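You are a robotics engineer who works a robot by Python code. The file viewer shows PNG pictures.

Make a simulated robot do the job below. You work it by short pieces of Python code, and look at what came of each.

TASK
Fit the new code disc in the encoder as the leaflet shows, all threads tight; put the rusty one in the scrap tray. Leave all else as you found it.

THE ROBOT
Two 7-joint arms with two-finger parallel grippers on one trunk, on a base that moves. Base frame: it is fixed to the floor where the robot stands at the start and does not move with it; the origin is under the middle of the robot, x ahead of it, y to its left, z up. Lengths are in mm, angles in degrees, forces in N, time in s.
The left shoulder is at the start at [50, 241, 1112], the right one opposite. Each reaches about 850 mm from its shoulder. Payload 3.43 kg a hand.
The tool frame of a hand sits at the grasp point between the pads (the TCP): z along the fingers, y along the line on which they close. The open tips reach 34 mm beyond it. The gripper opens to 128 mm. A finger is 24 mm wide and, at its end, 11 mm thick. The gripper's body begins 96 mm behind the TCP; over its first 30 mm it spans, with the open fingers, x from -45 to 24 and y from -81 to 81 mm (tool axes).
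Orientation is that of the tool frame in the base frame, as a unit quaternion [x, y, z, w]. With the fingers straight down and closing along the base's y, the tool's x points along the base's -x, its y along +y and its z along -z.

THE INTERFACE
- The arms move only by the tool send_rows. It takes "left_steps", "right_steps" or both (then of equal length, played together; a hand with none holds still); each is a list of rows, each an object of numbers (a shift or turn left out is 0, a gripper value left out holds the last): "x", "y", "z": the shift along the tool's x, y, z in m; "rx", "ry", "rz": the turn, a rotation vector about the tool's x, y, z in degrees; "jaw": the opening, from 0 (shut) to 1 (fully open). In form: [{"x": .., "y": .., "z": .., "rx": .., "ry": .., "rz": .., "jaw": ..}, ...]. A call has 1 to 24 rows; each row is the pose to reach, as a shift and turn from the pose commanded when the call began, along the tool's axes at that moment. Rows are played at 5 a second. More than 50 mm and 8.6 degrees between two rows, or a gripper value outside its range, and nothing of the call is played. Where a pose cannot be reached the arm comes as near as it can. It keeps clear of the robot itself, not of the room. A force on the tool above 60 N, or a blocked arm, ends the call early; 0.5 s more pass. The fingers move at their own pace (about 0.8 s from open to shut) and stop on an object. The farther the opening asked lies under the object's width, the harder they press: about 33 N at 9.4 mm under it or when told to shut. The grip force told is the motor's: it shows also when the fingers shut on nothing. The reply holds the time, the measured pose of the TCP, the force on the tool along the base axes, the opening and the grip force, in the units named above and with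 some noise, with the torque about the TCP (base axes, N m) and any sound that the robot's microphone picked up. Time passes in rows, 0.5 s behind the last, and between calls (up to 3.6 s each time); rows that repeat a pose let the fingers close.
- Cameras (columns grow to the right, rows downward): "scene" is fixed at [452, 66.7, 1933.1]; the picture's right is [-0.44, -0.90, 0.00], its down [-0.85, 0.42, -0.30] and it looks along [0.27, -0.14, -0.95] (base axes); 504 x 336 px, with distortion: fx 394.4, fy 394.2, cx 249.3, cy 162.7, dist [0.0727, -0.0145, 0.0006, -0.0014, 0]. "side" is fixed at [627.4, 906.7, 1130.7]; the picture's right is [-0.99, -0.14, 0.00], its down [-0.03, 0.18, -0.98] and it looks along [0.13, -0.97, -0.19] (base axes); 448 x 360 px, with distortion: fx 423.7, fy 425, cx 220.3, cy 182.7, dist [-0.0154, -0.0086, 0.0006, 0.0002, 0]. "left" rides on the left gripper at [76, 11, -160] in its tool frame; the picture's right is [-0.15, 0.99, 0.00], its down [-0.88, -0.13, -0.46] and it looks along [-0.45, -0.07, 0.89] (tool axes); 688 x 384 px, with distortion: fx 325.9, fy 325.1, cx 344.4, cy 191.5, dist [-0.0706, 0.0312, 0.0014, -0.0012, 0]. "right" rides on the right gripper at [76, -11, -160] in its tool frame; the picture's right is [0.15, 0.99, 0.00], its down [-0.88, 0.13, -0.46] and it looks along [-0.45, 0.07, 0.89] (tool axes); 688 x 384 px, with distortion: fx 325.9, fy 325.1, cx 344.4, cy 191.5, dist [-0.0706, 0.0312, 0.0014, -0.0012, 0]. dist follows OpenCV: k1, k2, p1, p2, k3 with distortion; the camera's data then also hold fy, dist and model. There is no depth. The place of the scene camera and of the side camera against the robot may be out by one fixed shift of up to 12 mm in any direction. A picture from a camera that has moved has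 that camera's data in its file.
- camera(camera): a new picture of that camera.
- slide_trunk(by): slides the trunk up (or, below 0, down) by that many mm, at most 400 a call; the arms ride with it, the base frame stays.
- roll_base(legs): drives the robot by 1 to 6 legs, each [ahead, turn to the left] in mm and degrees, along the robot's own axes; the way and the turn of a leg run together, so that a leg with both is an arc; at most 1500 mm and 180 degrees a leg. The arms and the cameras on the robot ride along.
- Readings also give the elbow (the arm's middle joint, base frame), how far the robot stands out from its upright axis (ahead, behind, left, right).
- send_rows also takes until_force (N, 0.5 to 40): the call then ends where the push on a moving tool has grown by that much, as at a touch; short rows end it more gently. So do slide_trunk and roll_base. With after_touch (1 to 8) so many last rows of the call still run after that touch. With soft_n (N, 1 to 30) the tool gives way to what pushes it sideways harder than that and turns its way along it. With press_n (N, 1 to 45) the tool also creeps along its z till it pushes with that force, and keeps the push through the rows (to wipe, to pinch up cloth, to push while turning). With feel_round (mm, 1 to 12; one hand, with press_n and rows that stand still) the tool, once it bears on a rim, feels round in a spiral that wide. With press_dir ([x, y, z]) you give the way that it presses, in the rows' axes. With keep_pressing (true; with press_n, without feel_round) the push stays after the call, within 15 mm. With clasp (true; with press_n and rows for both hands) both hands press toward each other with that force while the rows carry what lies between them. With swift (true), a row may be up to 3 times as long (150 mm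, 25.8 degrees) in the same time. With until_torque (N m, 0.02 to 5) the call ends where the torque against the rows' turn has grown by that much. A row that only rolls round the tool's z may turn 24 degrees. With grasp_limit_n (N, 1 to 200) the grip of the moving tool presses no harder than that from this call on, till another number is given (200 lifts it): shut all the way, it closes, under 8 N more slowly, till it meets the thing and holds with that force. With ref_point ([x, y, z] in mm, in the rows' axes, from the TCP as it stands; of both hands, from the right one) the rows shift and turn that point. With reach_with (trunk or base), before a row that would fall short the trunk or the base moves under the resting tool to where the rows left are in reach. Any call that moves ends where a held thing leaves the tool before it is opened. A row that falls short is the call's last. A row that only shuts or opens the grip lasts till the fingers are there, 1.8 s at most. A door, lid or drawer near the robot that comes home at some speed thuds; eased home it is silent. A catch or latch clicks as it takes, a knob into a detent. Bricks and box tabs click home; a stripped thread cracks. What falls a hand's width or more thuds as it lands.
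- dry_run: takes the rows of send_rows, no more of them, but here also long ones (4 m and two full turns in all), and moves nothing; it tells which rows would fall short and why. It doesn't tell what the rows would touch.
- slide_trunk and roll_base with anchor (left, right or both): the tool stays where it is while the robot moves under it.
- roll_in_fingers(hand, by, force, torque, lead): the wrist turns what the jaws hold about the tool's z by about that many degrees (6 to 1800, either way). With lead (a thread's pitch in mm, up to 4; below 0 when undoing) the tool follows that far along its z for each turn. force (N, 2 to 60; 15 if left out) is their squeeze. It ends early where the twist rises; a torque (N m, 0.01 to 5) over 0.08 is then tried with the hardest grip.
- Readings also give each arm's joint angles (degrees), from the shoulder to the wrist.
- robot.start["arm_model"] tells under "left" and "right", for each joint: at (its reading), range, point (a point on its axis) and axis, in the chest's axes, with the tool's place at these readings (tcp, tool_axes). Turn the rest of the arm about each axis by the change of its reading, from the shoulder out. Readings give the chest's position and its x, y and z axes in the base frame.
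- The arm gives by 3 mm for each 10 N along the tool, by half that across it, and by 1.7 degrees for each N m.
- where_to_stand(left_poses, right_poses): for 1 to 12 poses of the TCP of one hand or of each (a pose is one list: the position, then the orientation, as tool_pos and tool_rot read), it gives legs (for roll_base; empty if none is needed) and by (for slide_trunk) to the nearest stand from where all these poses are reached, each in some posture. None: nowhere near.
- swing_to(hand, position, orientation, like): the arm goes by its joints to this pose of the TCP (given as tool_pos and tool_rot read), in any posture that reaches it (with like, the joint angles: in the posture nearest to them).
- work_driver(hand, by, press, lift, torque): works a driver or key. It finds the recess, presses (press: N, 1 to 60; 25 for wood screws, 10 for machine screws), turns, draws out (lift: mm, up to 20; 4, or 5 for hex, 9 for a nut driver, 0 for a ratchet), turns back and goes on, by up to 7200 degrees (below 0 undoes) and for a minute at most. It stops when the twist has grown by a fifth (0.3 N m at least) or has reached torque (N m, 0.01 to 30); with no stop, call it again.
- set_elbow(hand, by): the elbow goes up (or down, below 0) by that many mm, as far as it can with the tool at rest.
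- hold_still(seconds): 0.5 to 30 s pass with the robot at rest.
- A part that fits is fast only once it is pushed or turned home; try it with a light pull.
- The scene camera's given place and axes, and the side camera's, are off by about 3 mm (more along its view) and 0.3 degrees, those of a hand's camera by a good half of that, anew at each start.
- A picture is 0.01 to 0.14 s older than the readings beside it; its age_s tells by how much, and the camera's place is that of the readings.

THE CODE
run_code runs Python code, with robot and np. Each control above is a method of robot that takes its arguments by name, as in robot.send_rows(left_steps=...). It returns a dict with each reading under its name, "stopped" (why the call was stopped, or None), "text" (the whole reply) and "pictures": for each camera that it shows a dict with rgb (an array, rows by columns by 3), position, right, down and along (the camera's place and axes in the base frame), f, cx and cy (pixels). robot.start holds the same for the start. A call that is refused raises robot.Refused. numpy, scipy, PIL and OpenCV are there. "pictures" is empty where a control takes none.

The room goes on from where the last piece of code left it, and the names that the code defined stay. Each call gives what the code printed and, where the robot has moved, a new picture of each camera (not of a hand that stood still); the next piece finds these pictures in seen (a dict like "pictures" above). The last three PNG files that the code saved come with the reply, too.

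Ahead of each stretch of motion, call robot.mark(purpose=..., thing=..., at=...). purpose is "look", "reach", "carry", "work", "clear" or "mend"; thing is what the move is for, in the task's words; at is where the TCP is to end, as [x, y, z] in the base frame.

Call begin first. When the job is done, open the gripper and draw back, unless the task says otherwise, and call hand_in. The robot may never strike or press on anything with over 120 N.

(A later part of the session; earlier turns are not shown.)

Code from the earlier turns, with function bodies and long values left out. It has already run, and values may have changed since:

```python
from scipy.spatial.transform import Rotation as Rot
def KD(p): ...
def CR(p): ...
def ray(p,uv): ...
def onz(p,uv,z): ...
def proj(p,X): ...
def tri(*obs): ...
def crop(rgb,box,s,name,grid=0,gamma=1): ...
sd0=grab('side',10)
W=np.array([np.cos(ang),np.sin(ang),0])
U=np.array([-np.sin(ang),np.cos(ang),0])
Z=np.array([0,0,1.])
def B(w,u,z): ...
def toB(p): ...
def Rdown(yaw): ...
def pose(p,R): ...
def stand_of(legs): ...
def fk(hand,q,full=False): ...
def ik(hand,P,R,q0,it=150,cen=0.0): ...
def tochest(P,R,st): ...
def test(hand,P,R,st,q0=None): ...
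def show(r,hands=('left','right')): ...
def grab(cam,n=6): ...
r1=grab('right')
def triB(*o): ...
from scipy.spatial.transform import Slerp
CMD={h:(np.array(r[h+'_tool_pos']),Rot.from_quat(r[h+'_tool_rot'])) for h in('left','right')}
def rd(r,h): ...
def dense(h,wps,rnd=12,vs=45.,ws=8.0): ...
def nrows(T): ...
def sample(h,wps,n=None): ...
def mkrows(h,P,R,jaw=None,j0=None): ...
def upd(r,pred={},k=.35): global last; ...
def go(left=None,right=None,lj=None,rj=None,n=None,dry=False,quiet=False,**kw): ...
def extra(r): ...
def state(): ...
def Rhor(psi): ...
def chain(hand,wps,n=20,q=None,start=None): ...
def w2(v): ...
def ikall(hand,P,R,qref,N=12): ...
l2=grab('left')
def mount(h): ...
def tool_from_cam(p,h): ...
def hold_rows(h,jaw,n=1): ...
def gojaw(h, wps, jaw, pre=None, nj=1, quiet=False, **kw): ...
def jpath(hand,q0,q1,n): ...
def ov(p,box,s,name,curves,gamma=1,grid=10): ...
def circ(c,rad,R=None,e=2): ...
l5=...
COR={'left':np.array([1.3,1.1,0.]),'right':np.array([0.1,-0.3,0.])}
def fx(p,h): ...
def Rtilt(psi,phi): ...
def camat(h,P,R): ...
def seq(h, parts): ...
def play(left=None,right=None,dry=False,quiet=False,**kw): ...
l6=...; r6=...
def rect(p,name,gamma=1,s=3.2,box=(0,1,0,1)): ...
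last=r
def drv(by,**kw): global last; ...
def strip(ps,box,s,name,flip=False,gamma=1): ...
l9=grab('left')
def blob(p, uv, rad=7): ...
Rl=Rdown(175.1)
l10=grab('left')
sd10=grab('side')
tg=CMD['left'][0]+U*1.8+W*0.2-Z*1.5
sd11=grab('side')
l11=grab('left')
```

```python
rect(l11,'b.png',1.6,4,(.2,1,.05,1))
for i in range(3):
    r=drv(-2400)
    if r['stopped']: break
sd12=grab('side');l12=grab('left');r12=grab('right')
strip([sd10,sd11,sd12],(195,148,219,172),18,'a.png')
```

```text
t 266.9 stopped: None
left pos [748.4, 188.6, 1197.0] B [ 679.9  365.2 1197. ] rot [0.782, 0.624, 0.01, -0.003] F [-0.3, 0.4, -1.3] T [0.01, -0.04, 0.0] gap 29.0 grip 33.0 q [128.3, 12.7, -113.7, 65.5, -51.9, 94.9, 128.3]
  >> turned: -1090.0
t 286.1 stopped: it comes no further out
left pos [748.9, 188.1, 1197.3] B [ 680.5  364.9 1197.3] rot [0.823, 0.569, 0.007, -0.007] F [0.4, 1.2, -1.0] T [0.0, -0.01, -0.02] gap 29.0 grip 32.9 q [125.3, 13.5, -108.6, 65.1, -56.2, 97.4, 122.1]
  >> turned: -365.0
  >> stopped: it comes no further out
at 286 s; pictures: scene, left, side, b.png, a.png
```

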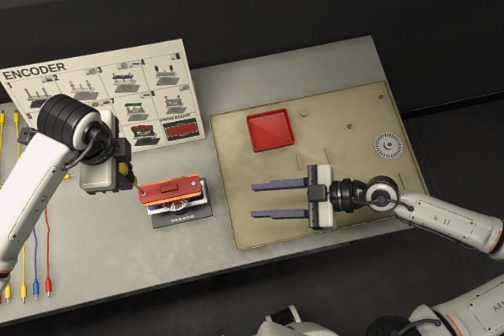

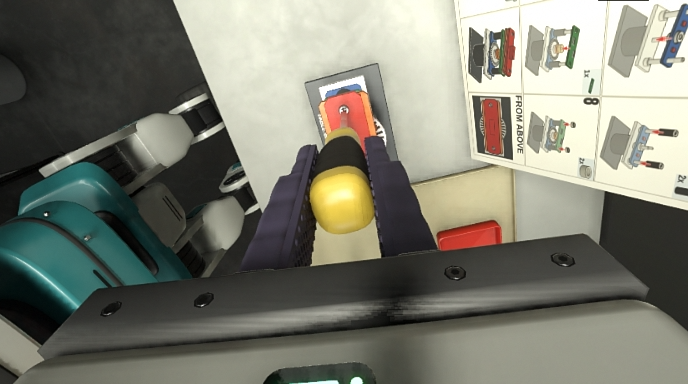

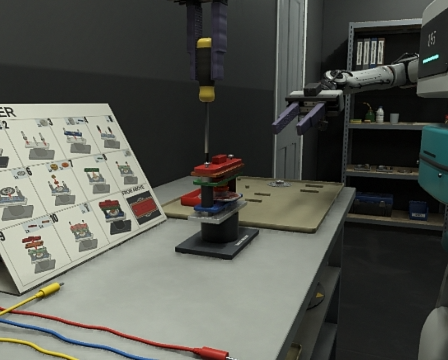

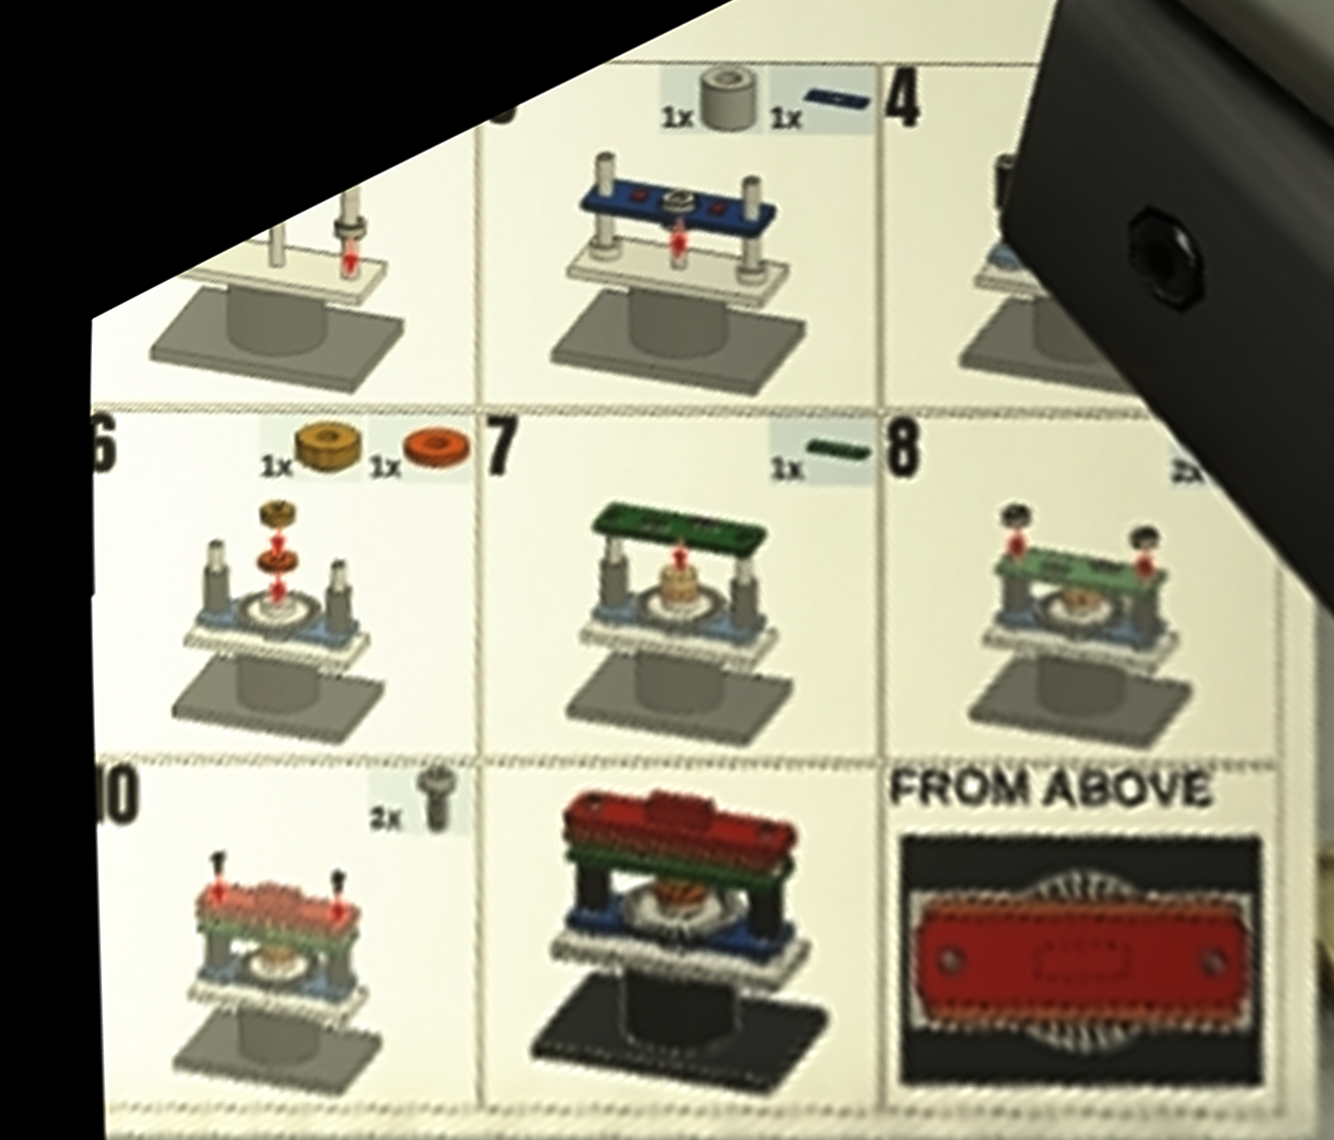

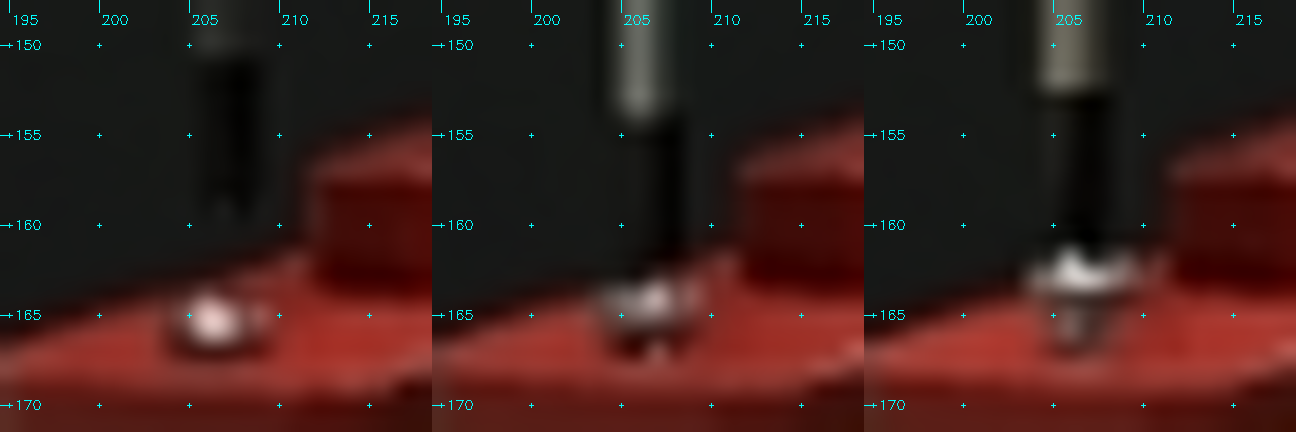

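```python
EC=B(680.5,307.1,0); EY=-14.3
def E(a,b,z): # a along the long side (to the left), b across (away), z absolute
    t=np.radians(EY); return EC+b*np.array([np.cos(t),np.sin(t),0])+a*np.array([-np.sin(t),np.cos(t),0])+Z*z
def plate(L,Wd,z,c=5):
    l,w=L/2,Wd/2
    pts=[(l,w-c),(l-c,w),(-l+c,w),(-l,w-c),(-l,-w+c),(-l+c,-w),(l-c,-w),(l,-w+c),(l,w-c)]
    return np.array([E(a,b,z) for a,b in pts])
COR['side']=None
def fside(p):
    p=dict(p); p['position']=np.array(p['position'])+SH; return p
SH=(B(680.2,249.2,1018)+B(680.8,365,1018))/2-(np.array([752,192.2,1026.2])+[723.5,79.8,1026.1])/2+W*2.1
print(SH)
mod=[plate(146,42,1016),plate(146,42,1008),plate(146,54,1008),plate(146,54,1003),plate(146,44,993),plate(146,44,989),plate(40,14,1028,0),plate(146,44,947),plate(156,60,931,0)]
ov(fx(r6,'right'),(265,0,365,135),8,'a.png',mod,.8)
ov(fside(sd0),(180,148,255,228),13,'b.png',mod,.8)
ov(fx(l6,'left'),(320,50,480,135),8,'c.png',mod)
```

```text
[-0.90119225 -4.44391115 -8.15      ]
at 286 s; pictures: a.png, b.png, c.png
```

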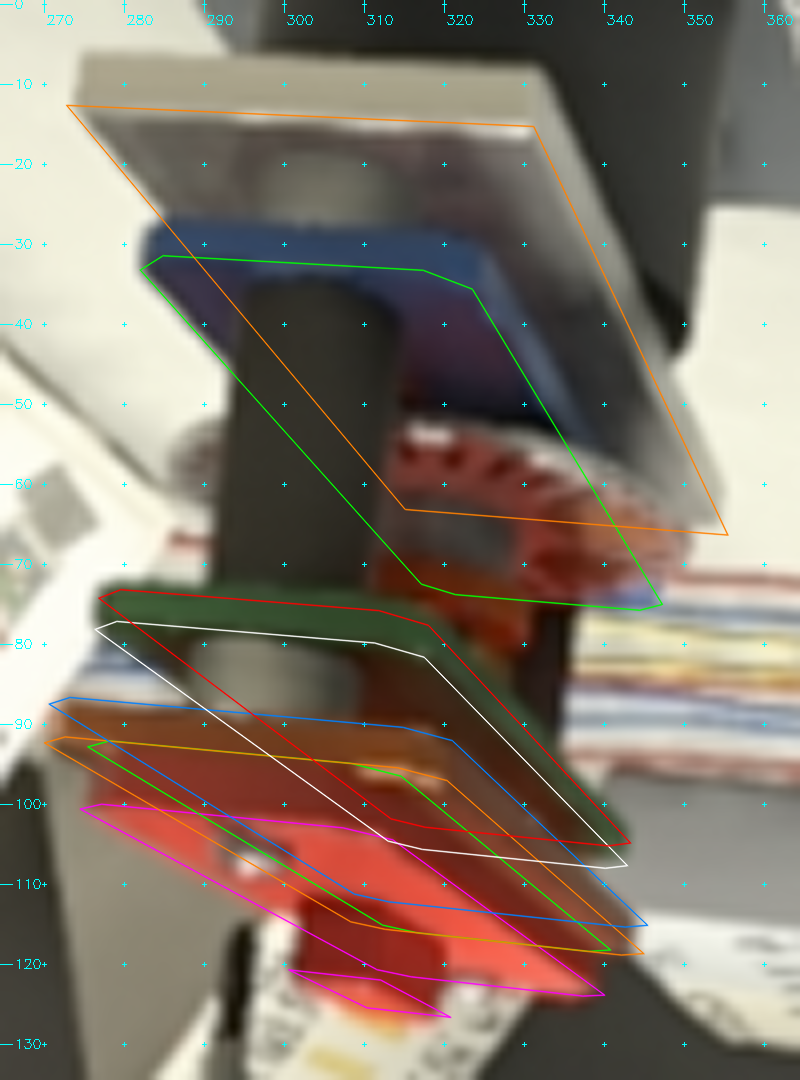

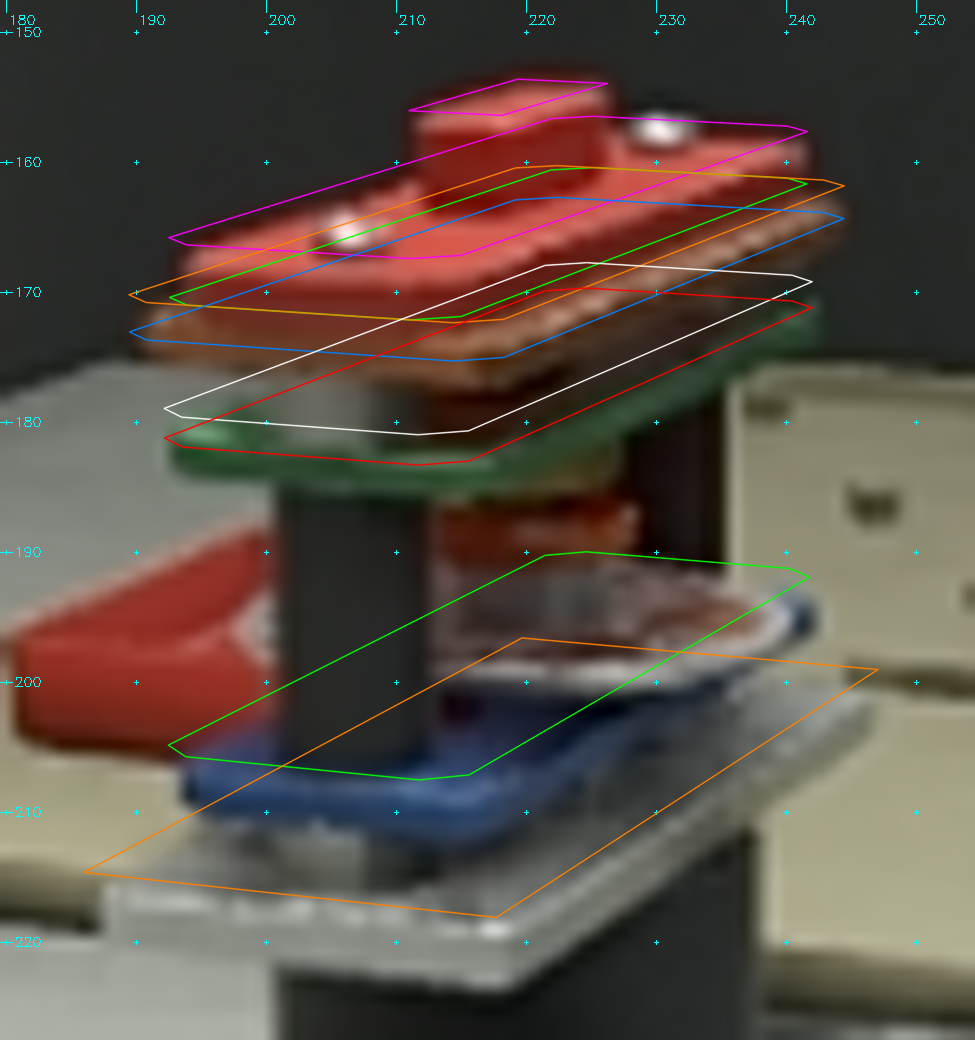

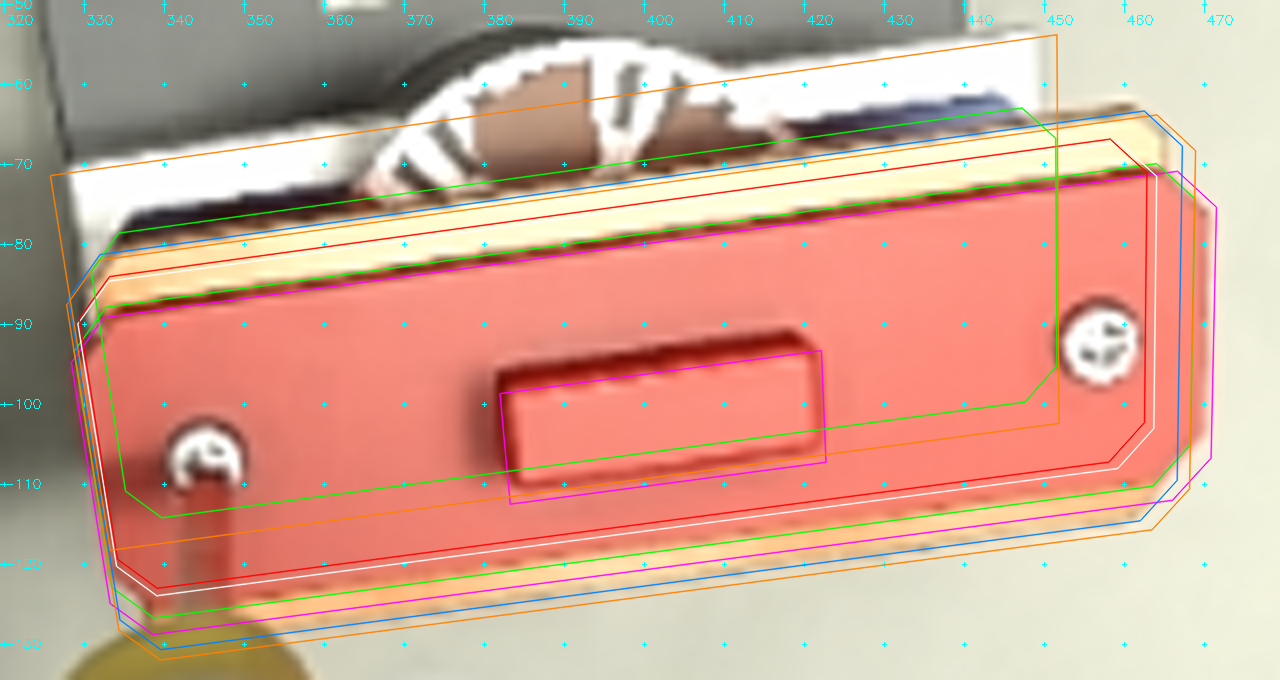

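```python
COR['left']=np.array([1.3,2.3,0.]); SH[2]=-5.3
RG=Rdown(EY-90)
for yaw,tilt,P in [(256,20,B(500,500,1140)),(270,15,B(500,490,1130)),(285,15,B(510,500,1130))]:
    R=Rdown(yaw)*Rot.from_euler('y',-tilt,degrees=True)
    print(yaw,tilt,proj(camat('left',P,R),[E(0,0,1000),E(58,0,1008),E(-58,0,1008)]).round(0).tolist(),toB(P+R.apply([0,0,172])).round(0),ik('left',*tochest(P,R,state()),last['left_joint angles'])[0].round(0))
PG=E(0,0,1085)
q0=np.array(last['right_joint angles']); q1,e,a=ik('right',*tochest(PG,RG,state()),[94,1,-92,65,-85,95,-16]); print(q0,q1.round(0),e)
jp=jpath('right',q0,q1,8)
for P,R in jp: print(toB(P).round(0),'cam',toB(P+R.apply([95,-11,-160])).round(0),'z',toB(R.apply([0,0,1])).round(2))
print(dense('right',jp)[0][-1],np.degrees((CMD['right'][1].inv()*RG).magnitude()))
```

```text
256 20 [[502.0, 191.0], [516.0, 161.0], [495.0, 224.0]] [500. 441. 978.] [ 131.   69. -110.  114.  -53.   90.  127.]
270 15 [[466.0, 233.0], [486.0, 205.0], [453.0, 265.0]] [511. 447. 964.] [ 136.   68. -114.  120.  -58.   86.  146.]
285 15 [[408.0, 254.0], [432.0, 232.0], [389.0, 282.0]] [532. 461. 964.] [ 139.   68. -117.  121.  -61.   84.  160.]
[ 52.6  90.5 -63.2 133.1 -41.3  26.8 118.1] [101.   0. -86.  62. -82.  98. -17.] 1.537304051861884e-05
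[ 611.  120. 1072.] cam [ 633.  -64. 1057.] z [ 0.11  0.91 -0.39]
[ 628.  151. 1063.] cam [ 699.  -21. 1075.] z [-0.01  0.89 -0.45]
[ 643.  184. 1054.] cam [ 750.   41. 1106.] z [-0.11  0.84 -0.54]
[ 654.  217. 1046.] cam [ 778.  117. 1144.] z [-0.19  0.74 -0.65]
[ 663.  247. 1044.] cam [ 780.  199. 1181.] z [-0.22  0.6  -0.77]
[ 671.  272. 1048.] cam [ 759.  279. 1212.] z [-0.2   0.42 -0.89]
[ 678.  292. 1061.] cam [ 720.  349. 1233.] z [-0.12  0.22 -0.97]
[ 680.  307. 1085.] cam [ 670.  402. 1245.] z [ 0.  0. -1.]
24.475503094973885 168.56570366116443
at 286 s; pictures: none, as the robot has not moved
```

```python
PLK=B(500,505,1140); RLK=Rdown(256)*Rot.from_euler('y',-20,degrees=True)
Rm=Slerp([0,1],Rot.concatenate([CMD['right'][1],RG]))
P0=CMD['right'][0]
wr=[(P0+(PG-P0)*f+Z*30*np.sin(np.pi*f),Rm(f)) for f in (.25,.5,.75)]+[(PG,RG)]
A=dict(left=[('m',[(CMD['left'][0]+Z*22,CMD['left'][1],.4),(B(610,440,1200),Rdown(253),.8),(PLK,RLK,.7)])],right=[('m',wr,74)])
if play(**A,dry=True):
    robot.mark(purpose='reach',thing='gasket with the cover on it',at=E(0,0,1034.5).tolist())
    r=play(**A)
    r13=grab('right');l13=grab('left');sd13=grab('side')
    mod=[plate(143,40,1016),plate(143,52,1008),plate(40,14,1028,0),circ(E(58,0,1023.5),5.3),circ(E(-58,0,1023.5),5.3)]
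    ov(fx(r13,'right'),(270,20,430,260),5,'a.png',mod)
    ov(fx(l13,'left'),(440,100,580,260),6,'b.png',mod)
```

```text
rows 23 right hand would fall short: row 5, 6, 7, 8, 9, 10, 11, 12, 13, 14, 15, 16, 17, 18, 19, 20, 21, 22, 23 (row 5: joint 4 at its end (1 is at the shoulder); short by 10.0 mm and 8.0 degrees; no clear posture reaches the last pose from here; it does with the base 100.0 mm ahead and 0.0 to the left; it does with the tool turned by [13.0, 8.0, 0.0] degrees about the base axes; with reach_with the robot looks for a place from which the rows are in reach)
at 286 s; pictures: scene, side
```

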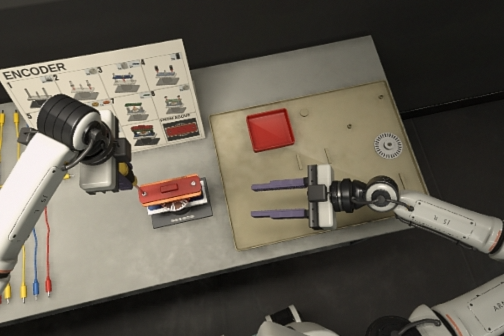

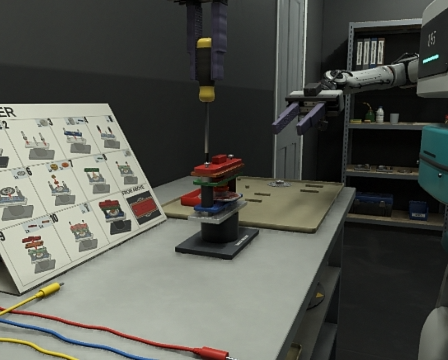

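```python
def longrows(h,Pf,Rf,other=True,posf=None,jaw=None,wt=None):
    P0,R0=CMD[h]; rv=(R0.inv()*Rf).as_rotvec(); ang=np.linalg.norm(rv); ax=rv/ang
    if other: ax,ang=-ax,2*np.pi-ang
    wt=np.r_[.7,np.ones(22),.6] if wt is None else wt; s=np.clip(np.cumsum(wt)/wt.sum(),0,1)
    Ps=np.array([P0+(Pf-P0)*x+(posf(x) if posf else 0) for x in s]); Rs=Rot.concatenate([R0*Rot.from_rotvec(ax*ang*x) for x in s])
    rows=mkrows(h,Ps,Rs,jaw)
    for row,x in zip(rows,s): row['rx'],row['ry'],row['rz']=map(float,np.degrees(ax*ang*x))
    print('deg/row',np.degrees(ang)/wt.sum())
    return rows,Ps,Rs
rr,Ps,Rs=longrows('right',PG,RG,True,lambda x:Z*20*np.sin(np.pi*x),74)
q=np.array(last['right_joint angles'])
for k in range(24):
    q,e,a=ik('right',*tochest(Ps[k],Rs[k],state()),q,60)
    if k%3==2: print(k,q.round(0),round(e,1),toB(Ps[k]).round(0),'tips',[toB(Ps[k]+Rs[k].apply([0,y,34])).round(0) for y in(-48,48)],'cam',toB(Ps[k]+Rs[k].apply([95,-11,-160])).round(0))
lr,lend=seq('left',A['left'])
while len(lr)<24: lr.append(dict(lr[-1]))
print(robot.dry_run(left_steps=lr,right_steps=rr)['text'])
```

```text
deg/row 8.216064220550884
2 [ 56.  78. -60. 122. -41.  43. 103.] 0.0 [ 601.  120. 1088.] tips [array([ 648.,  155., 1086.]), array([ 555.,  147., 1065.])] cam [ 632.  -63. 1064.]
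5 [ 62.  62. -59. 108. -45.  63.  89.] 0.0 [ 613.  147. 1095.] tips [array([ 644.,  196., 1101.]), array([ 567.,  157., 1061.])] cam [ 709.  -13. 1092.]
8 [ 70.  47. -60.  94. -50.  80.  74.] 0.0 [ 624.  174. 1101.] tips [array([ 635.,  231., 1110.]), array([ 587.,  168., 1055.])] cam [ 767.   58. 1131.]
11 [ 78.  33. -62.  81. -56.  94.  57.] 0.0 [ 636.  202. 1103.] tips [array([ 624.,  259., 1110.]), array([ 615.,  183., 1051.])] cam [ 798.  142. 1173.]
14 [ 85.  21. -66.  69. -64. 104.  37.] 0.0 [ 647.  229. 1102.] tips [array([ 615.,  278., 1102.]), array([ 647.,  205., 1048.])] cam [ 799.  228. 1211.]
17 [ 90.  10. -70.  62. -73. 108.  16.] 0.0 [ 659.  256. 1098.] tips [array([ 613.,  291., 1087.]), array([ 679.,  234., 1047.])] cam [ 771.  307. 1238.]
20 [ 94.   3. -74.  60. -82. 107.  -3.] 0.0 [ 671.  283. 1091.] tips [array([ 619.,  300., 1068.]), array([ 708.,  271., 1048.])] cam [ 721.  368. 1249.]
23 [ 96.  -1. -78.  62. -90. 103. -17.] 0.0 [ 680.  307. 1085.] tips [array([ 633.,  307., 1051.]), array([ 728.,  307., 1051.])] cam [ 670.  402. 1245.]
every row is in reach
at 286 s; pictures: scene, side
```

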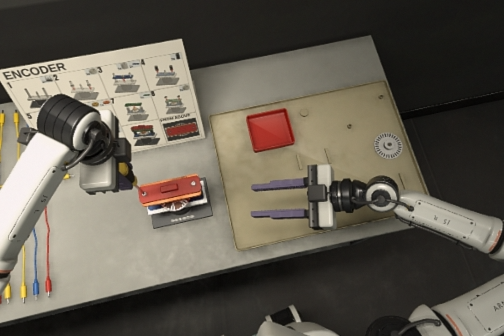

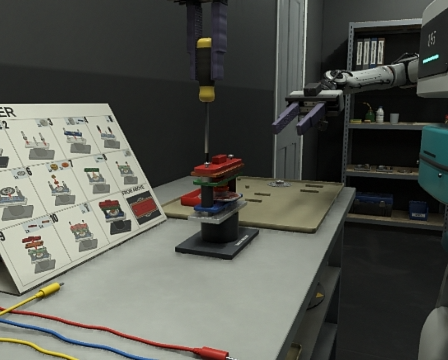

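```python
robot.mark(purpose='reach',thing='gasket with the cover on it',at=E(0,0,1034.5).tolist())
r=robot.send_rows(left_steps=lr,right_steps=rr); upd(r,{'left':lend,'right':(PG,RG)}); show(r); extra(r)
r13=grab('right');l13=grab('left');sd13=grab('side')
mod=[plate(143,40,1016),plate(143,52,1008),plate(40,14,1028,0),circ(E(58,0,1023.5),5.3),circ(E(-58,0,1023.5),5.3)]
ov(fx(r13,'right'),(270,20,430,260),5,'a.png',mod)
ov(fx(l13,'left'),(440,100,580,260),6,'b.png',mod)
print(toB(tool_from_cam(r13,'right')[0]))
```

```text
t 291.4 stopped: None
left pos [606.9, 365.7, 1137.8] B [ 499.5  502.5 1137.8] rot [0.776, 0.606, -0.137, 0.108] F [-0.2, -0.3, -0.4] T [0.01, -0.01, 0.0] gap 29.0 grip 33.0 q [132.5, 69.8, -111.3, 114.4, -53.0, 89.5, 126.3]
right pos [736.5, 130.7, 1085.0] B [ 682.5  306.2 1085. ] rot [0.79, 0.613, 0.001, 0.001] F [-0.2, -0.4, 0.6] T [-0.02, -0.01, 0.03] gap 73.9 grip 0.1 q [99.3, 0.0, -83.3, 62.4, -85.0, 100.1, -17.2]
  >> left joints allow a turn about the tool's z of: [300.0, -50.0]
  >> right joints allow a turn about the tool's z of: [190.0, -150.0]
[ 680.5826365   308.11532158 1084.97559128]
at 291 s; pictures: scene, right, left, side, a.png, b.png
```

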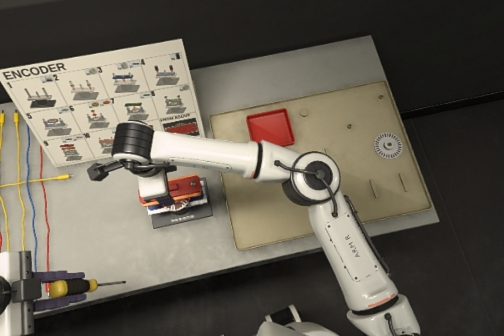

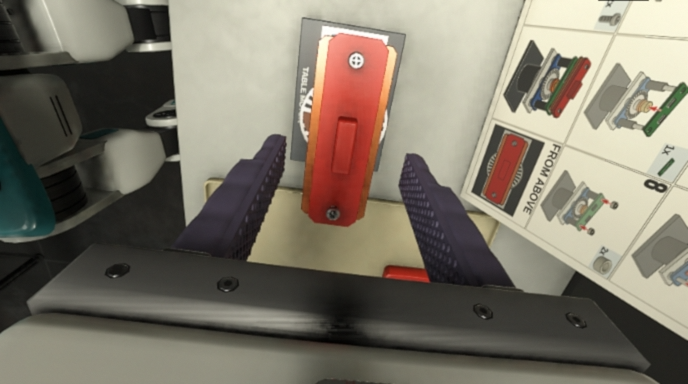

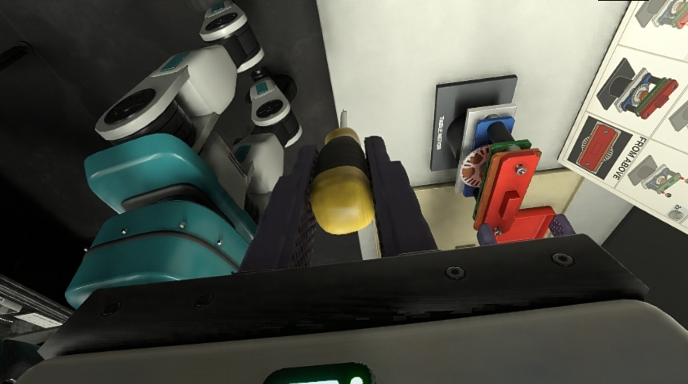

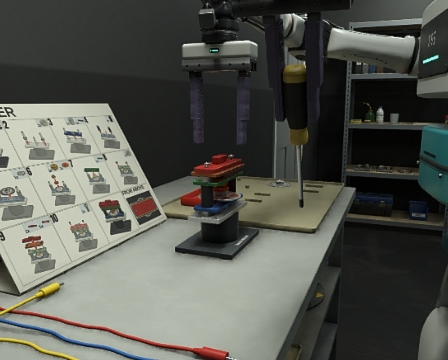

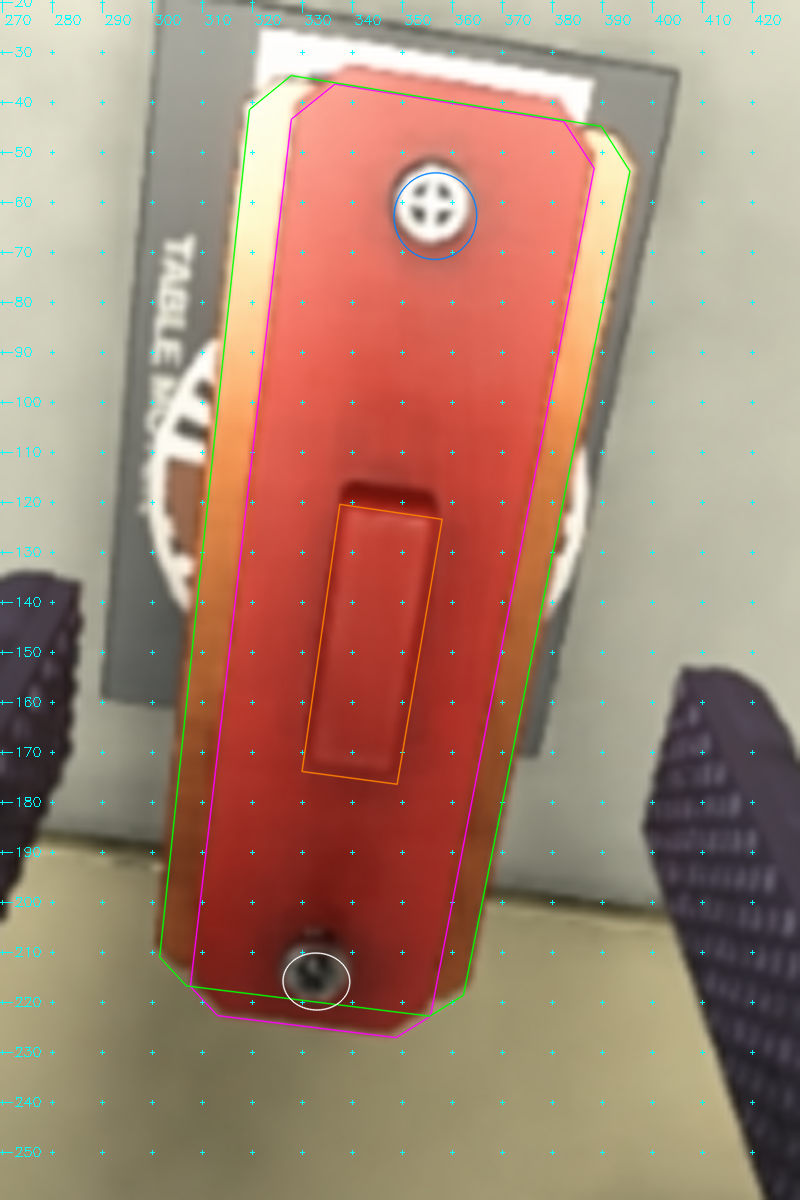

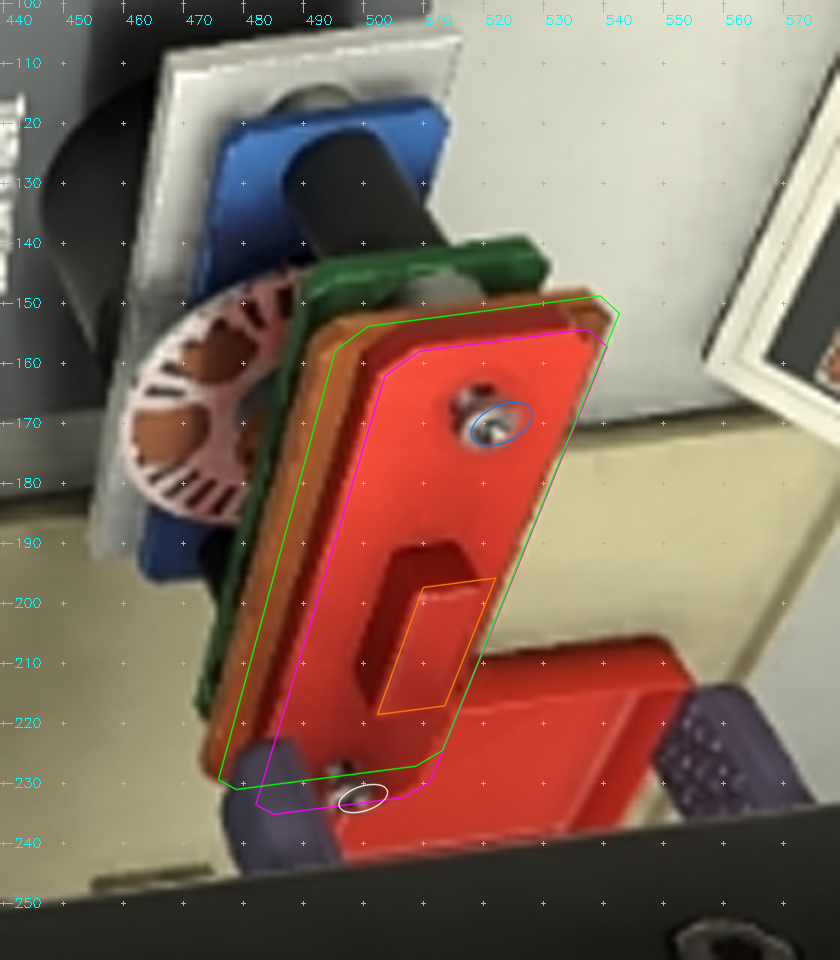

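```python
def est(h='right',p=None):
    P,R=rd(last,h)
    if p is not None:
        Pc,Rc=tool_from_cam(p,h); P=(P+Pc)/2
    return P
tg=CMD['right'][0]+(E(0.5,0,1034.3)-est('right',r13))
r=play(right=[('m',[(tg+Z*15,RG,.5),(tg,RG,.2)],66),('j',0)],grasp_limit_n=20)
r14=grab('right');sd14=grab('side')
print(toB(tool_from_cam(r14,'right')[0]))
crop(sd14['rgb'],(180,135,260,205),12,'a.png',10,.8)
ov(fx(r14,'right'),(270,20,430,280),4,'b.png',mod)
```

```text
t 293.6 stopped: None
right pos [735.2, 132.2, 1035.0] B [ 680.8  307.3 1035. ] rot [0.79, 0.613, 0.002, 0.003] F [1.3, -1.1, 0.4] T [0.04, -0.08, 0.06] gap 53.8 grip 20.0 q [94.7, 1.0, -86.0, 65.6, -87.7, 95.7, -15.7]
  >> right joints allow a turn about the tool's z of: [190.0, -150.0]
  err right [0.7 0.1 0.7] [-0.13 -0.39 -0.08]
[ 680.0391524   308.77230682 1035.72284311]
at 294 s; pictures: scene, right, side, a.png, b.png
```

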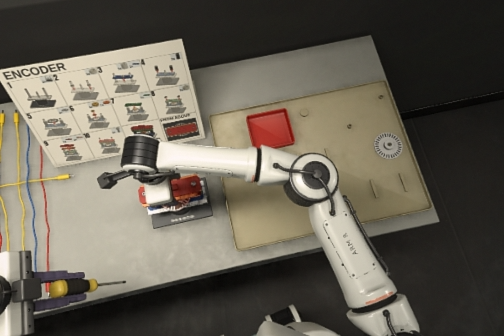

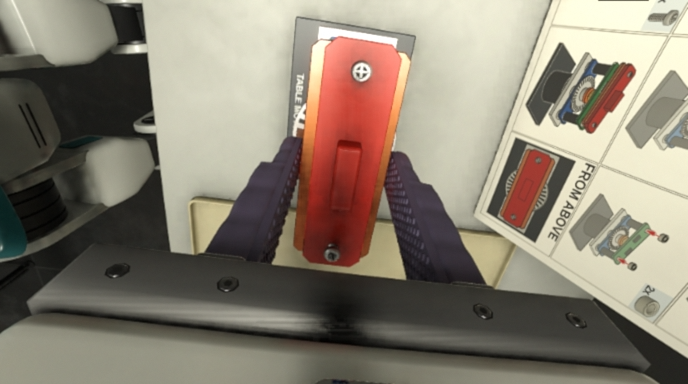

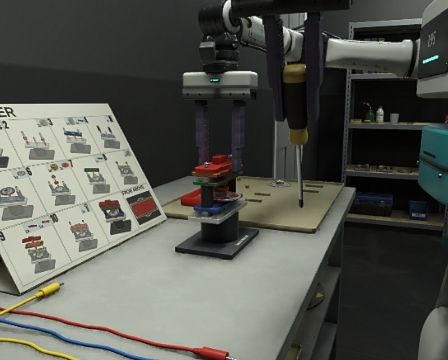

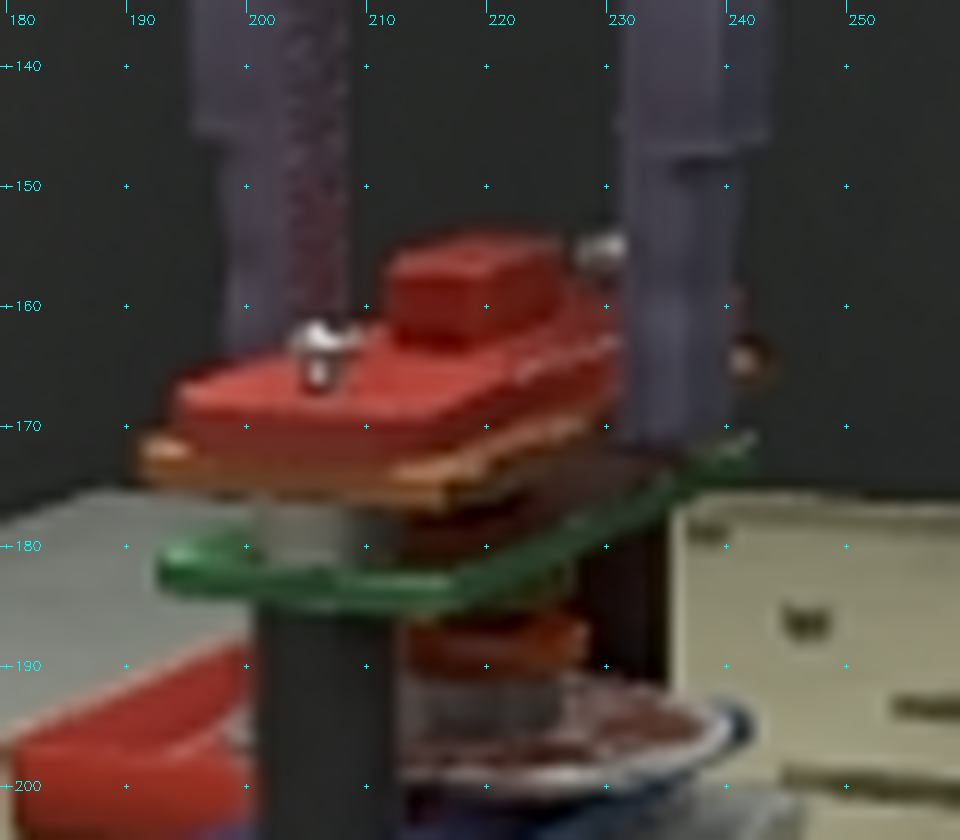

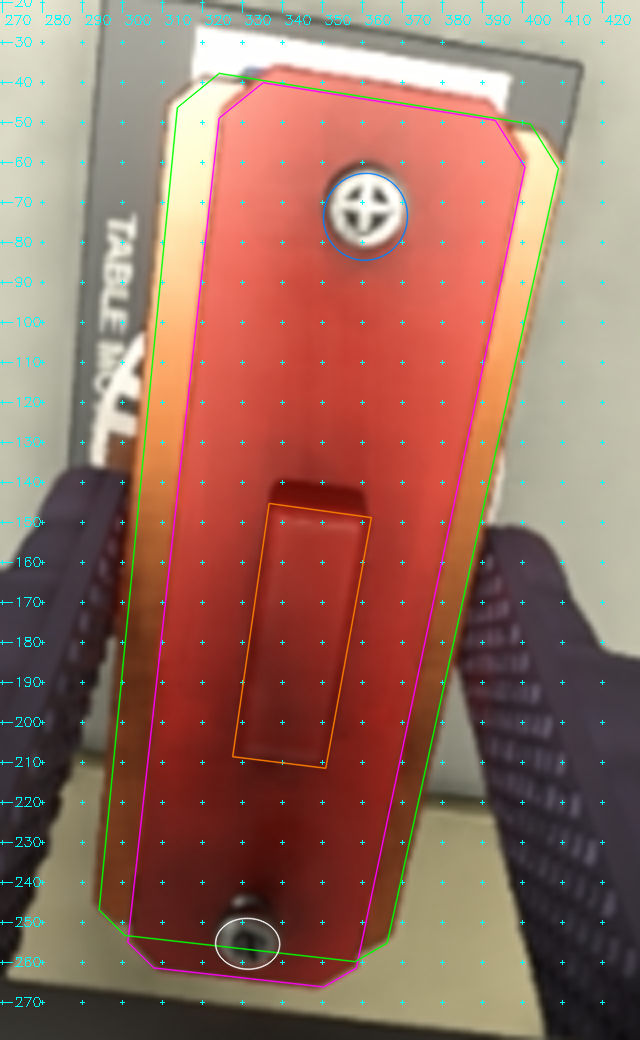

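```python
GK_CMD=(CMD['right'][0].copy(),CMD['right'][1])
robot.mark(purpose='carry',thing='gasket with the cover on it',at=B(601,-261,905).tolist())
P0,R0=CMD['right']
r=play(right=[('m',[(P0+Z*28,R0)],None,6)],until_force=6)
r15=grab('right');sd15=grab('side');l15=grab('left')
crop(sd15['rgb'],(180,125,260,205),12,'a.png',10,.8)
crop(r15['rgb'],(270,20,430,280),4,'b.png',10)
crop(l15['rgb'],(450,100,590,260),6,'c.png',10)
```

```text
t 295.2 stopped: None
right pos [734.1, 132.5, 1063.1] B [ 679.7  307.3 1063.1] rot [0.79, 0.613, 0.001, 0.003] F [0.1, -0.2, -1.5] T [0.02, -0.01, -0.04] gap 53.7 grip 18.9 q [97.3, 0.6, -84.5, 64.3, -86.1, 98.2, -16.2]
  >> right joints allow a turn about the tool's z of: [190.0, -150.0]
  err right [-0.7  0.1  0.5] [-0.16 -0.16 -0.05]
at 295 s; pictures: scene, right, side, a.png, b.png, c.png
```

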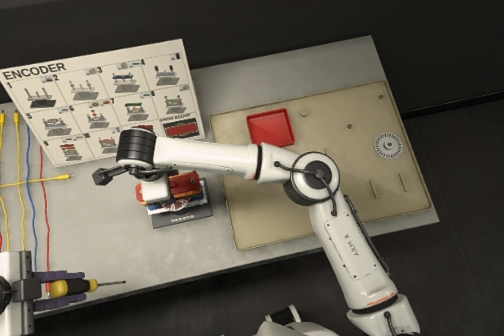

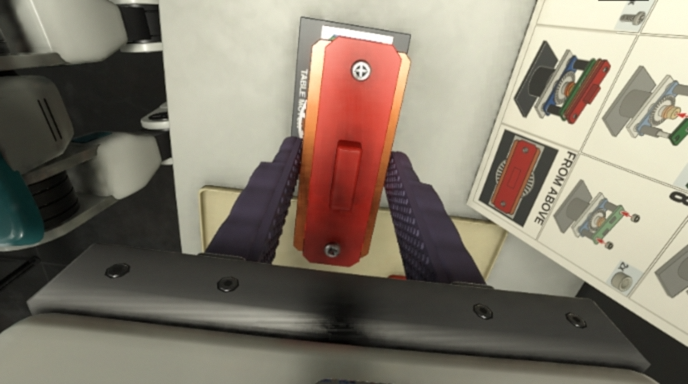

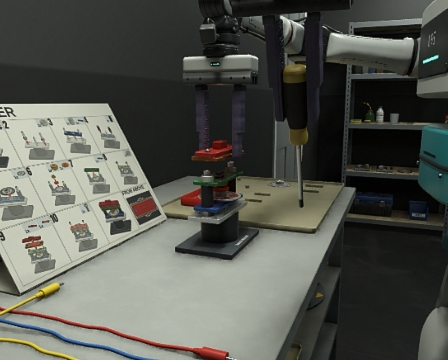

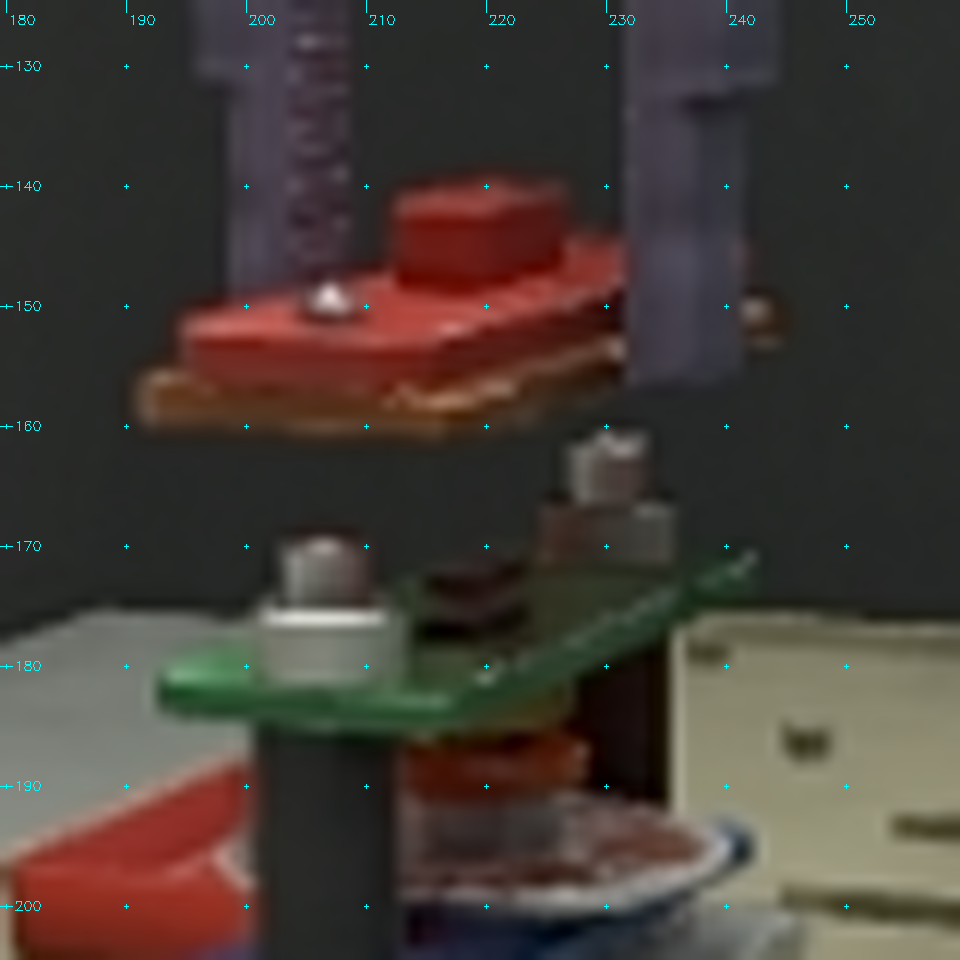

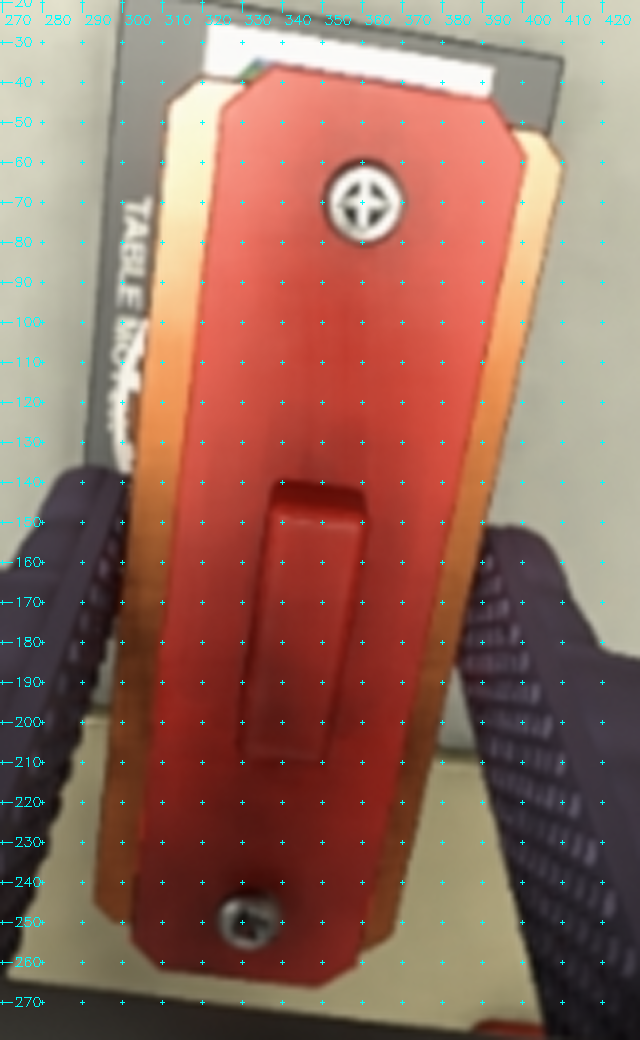

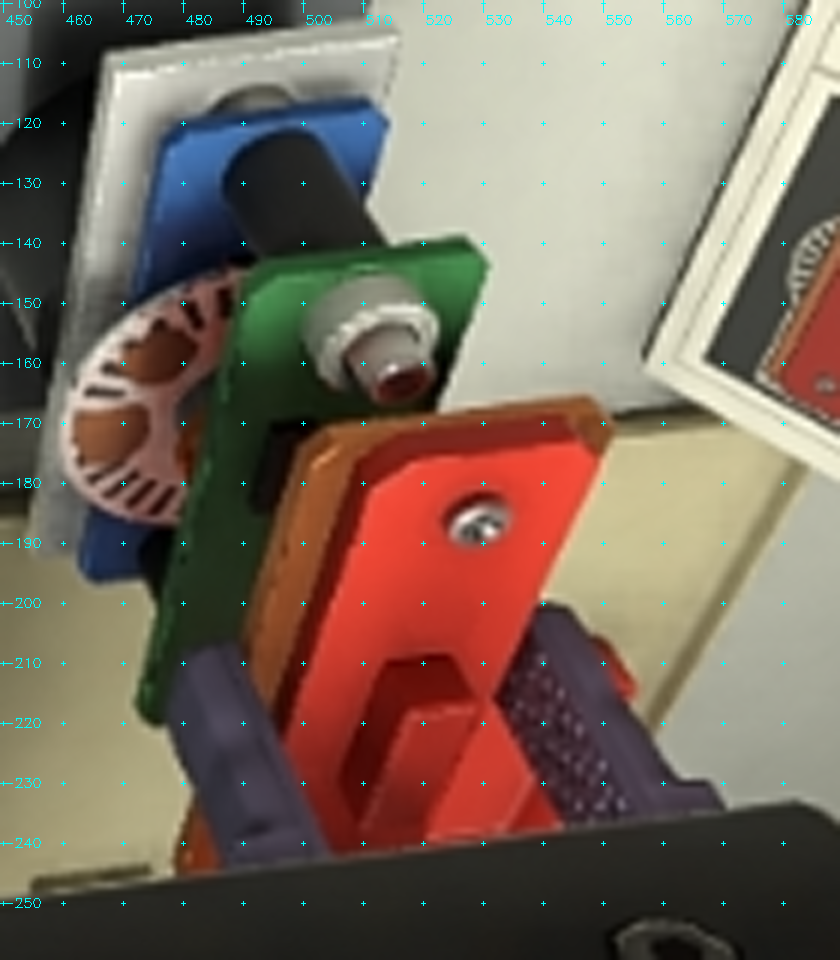

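```python
for uv in [(230.3,99),(293.5,118.3),(337,212.5),(390.5,227),(270.3,238.8)]: print(toB(onz(fx(r1,'right'),uv,869.5)).round(1))
c=(onz(fx(r1,'right'),(230.3,99),869.5)+onz(fx(r1,'right'),(293.5,118.3),869.5))/2
RIB_CD=c.copy(); RIB_AB=(onz(fx(r1,'right'),(337,212.5),869.5)+onz(fx(r1,'right'),(390.5,227),869.5))/2
print(toB(RIB_CD),toB(RIB_AB))
tg=RIB_CD+Z*(31.7+10)
wp=[(B(660,170,1066),RG,.8),(B(625,-60,1030),RG,.9),(tg+Z*40+U*25,RG,.8),(tg,RG,.45)]
if play(right=[('m',wp)],dry=True):
    robot.mark(purpose='carry',thing='gasket with the cover on it',at=(tg-Z*10).tolist())
    r=play(right=[('m',wp)])
    r16=grab('right',4);sd16=grab('side',4)
    crop(r16['rgb'],(270,20,430,280),4,'b.png',10)
    crop(sd16['rgb'],(270,150,350,210),10,'a.png',10,.8)
```

```text
[ 601.9 -302.3  869.5]
[ 602.4 -219.9  869.5]
[ 720.5 -125.1  869.5]
[720.4 -40.2 869.5]
[ 797.4 -209.8  869.5]
[ 602.15323688 -261.06960909  869.5       ] [720.45260122 -82.62574281 869.5       ]
rows 19 every row is in reach
t 296.6 stopped: stopped in row 6 (right hand): the held thing left the tool; the commanded pose is now the measured one
right pos [688.1, 18.9, 1064.3] B [ 662.8  186.  1064.3] rot [0.79, 0.614, -0.002, 0.0] F [-0.6, 0.8, -0.2] T [-0.04, 0.0, 0.0] gap 35.3 grip 0.0 q [96.5, 24.4, -83.4, 91.6, -83.7, 99.2, -12.5]
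  >> right joints allow a turn about the tool's z of: [180.0, -160.0]
  >> heard: thud
  >> stopped in row 6 (right hand): the held thing left the tool; the commanded pose is now the measured one
  err right [ 60.6 447.  153.1] [-0.14  0.18  0.01]
at 298 s; pictures: scene, right, side, b.png, a.png
```

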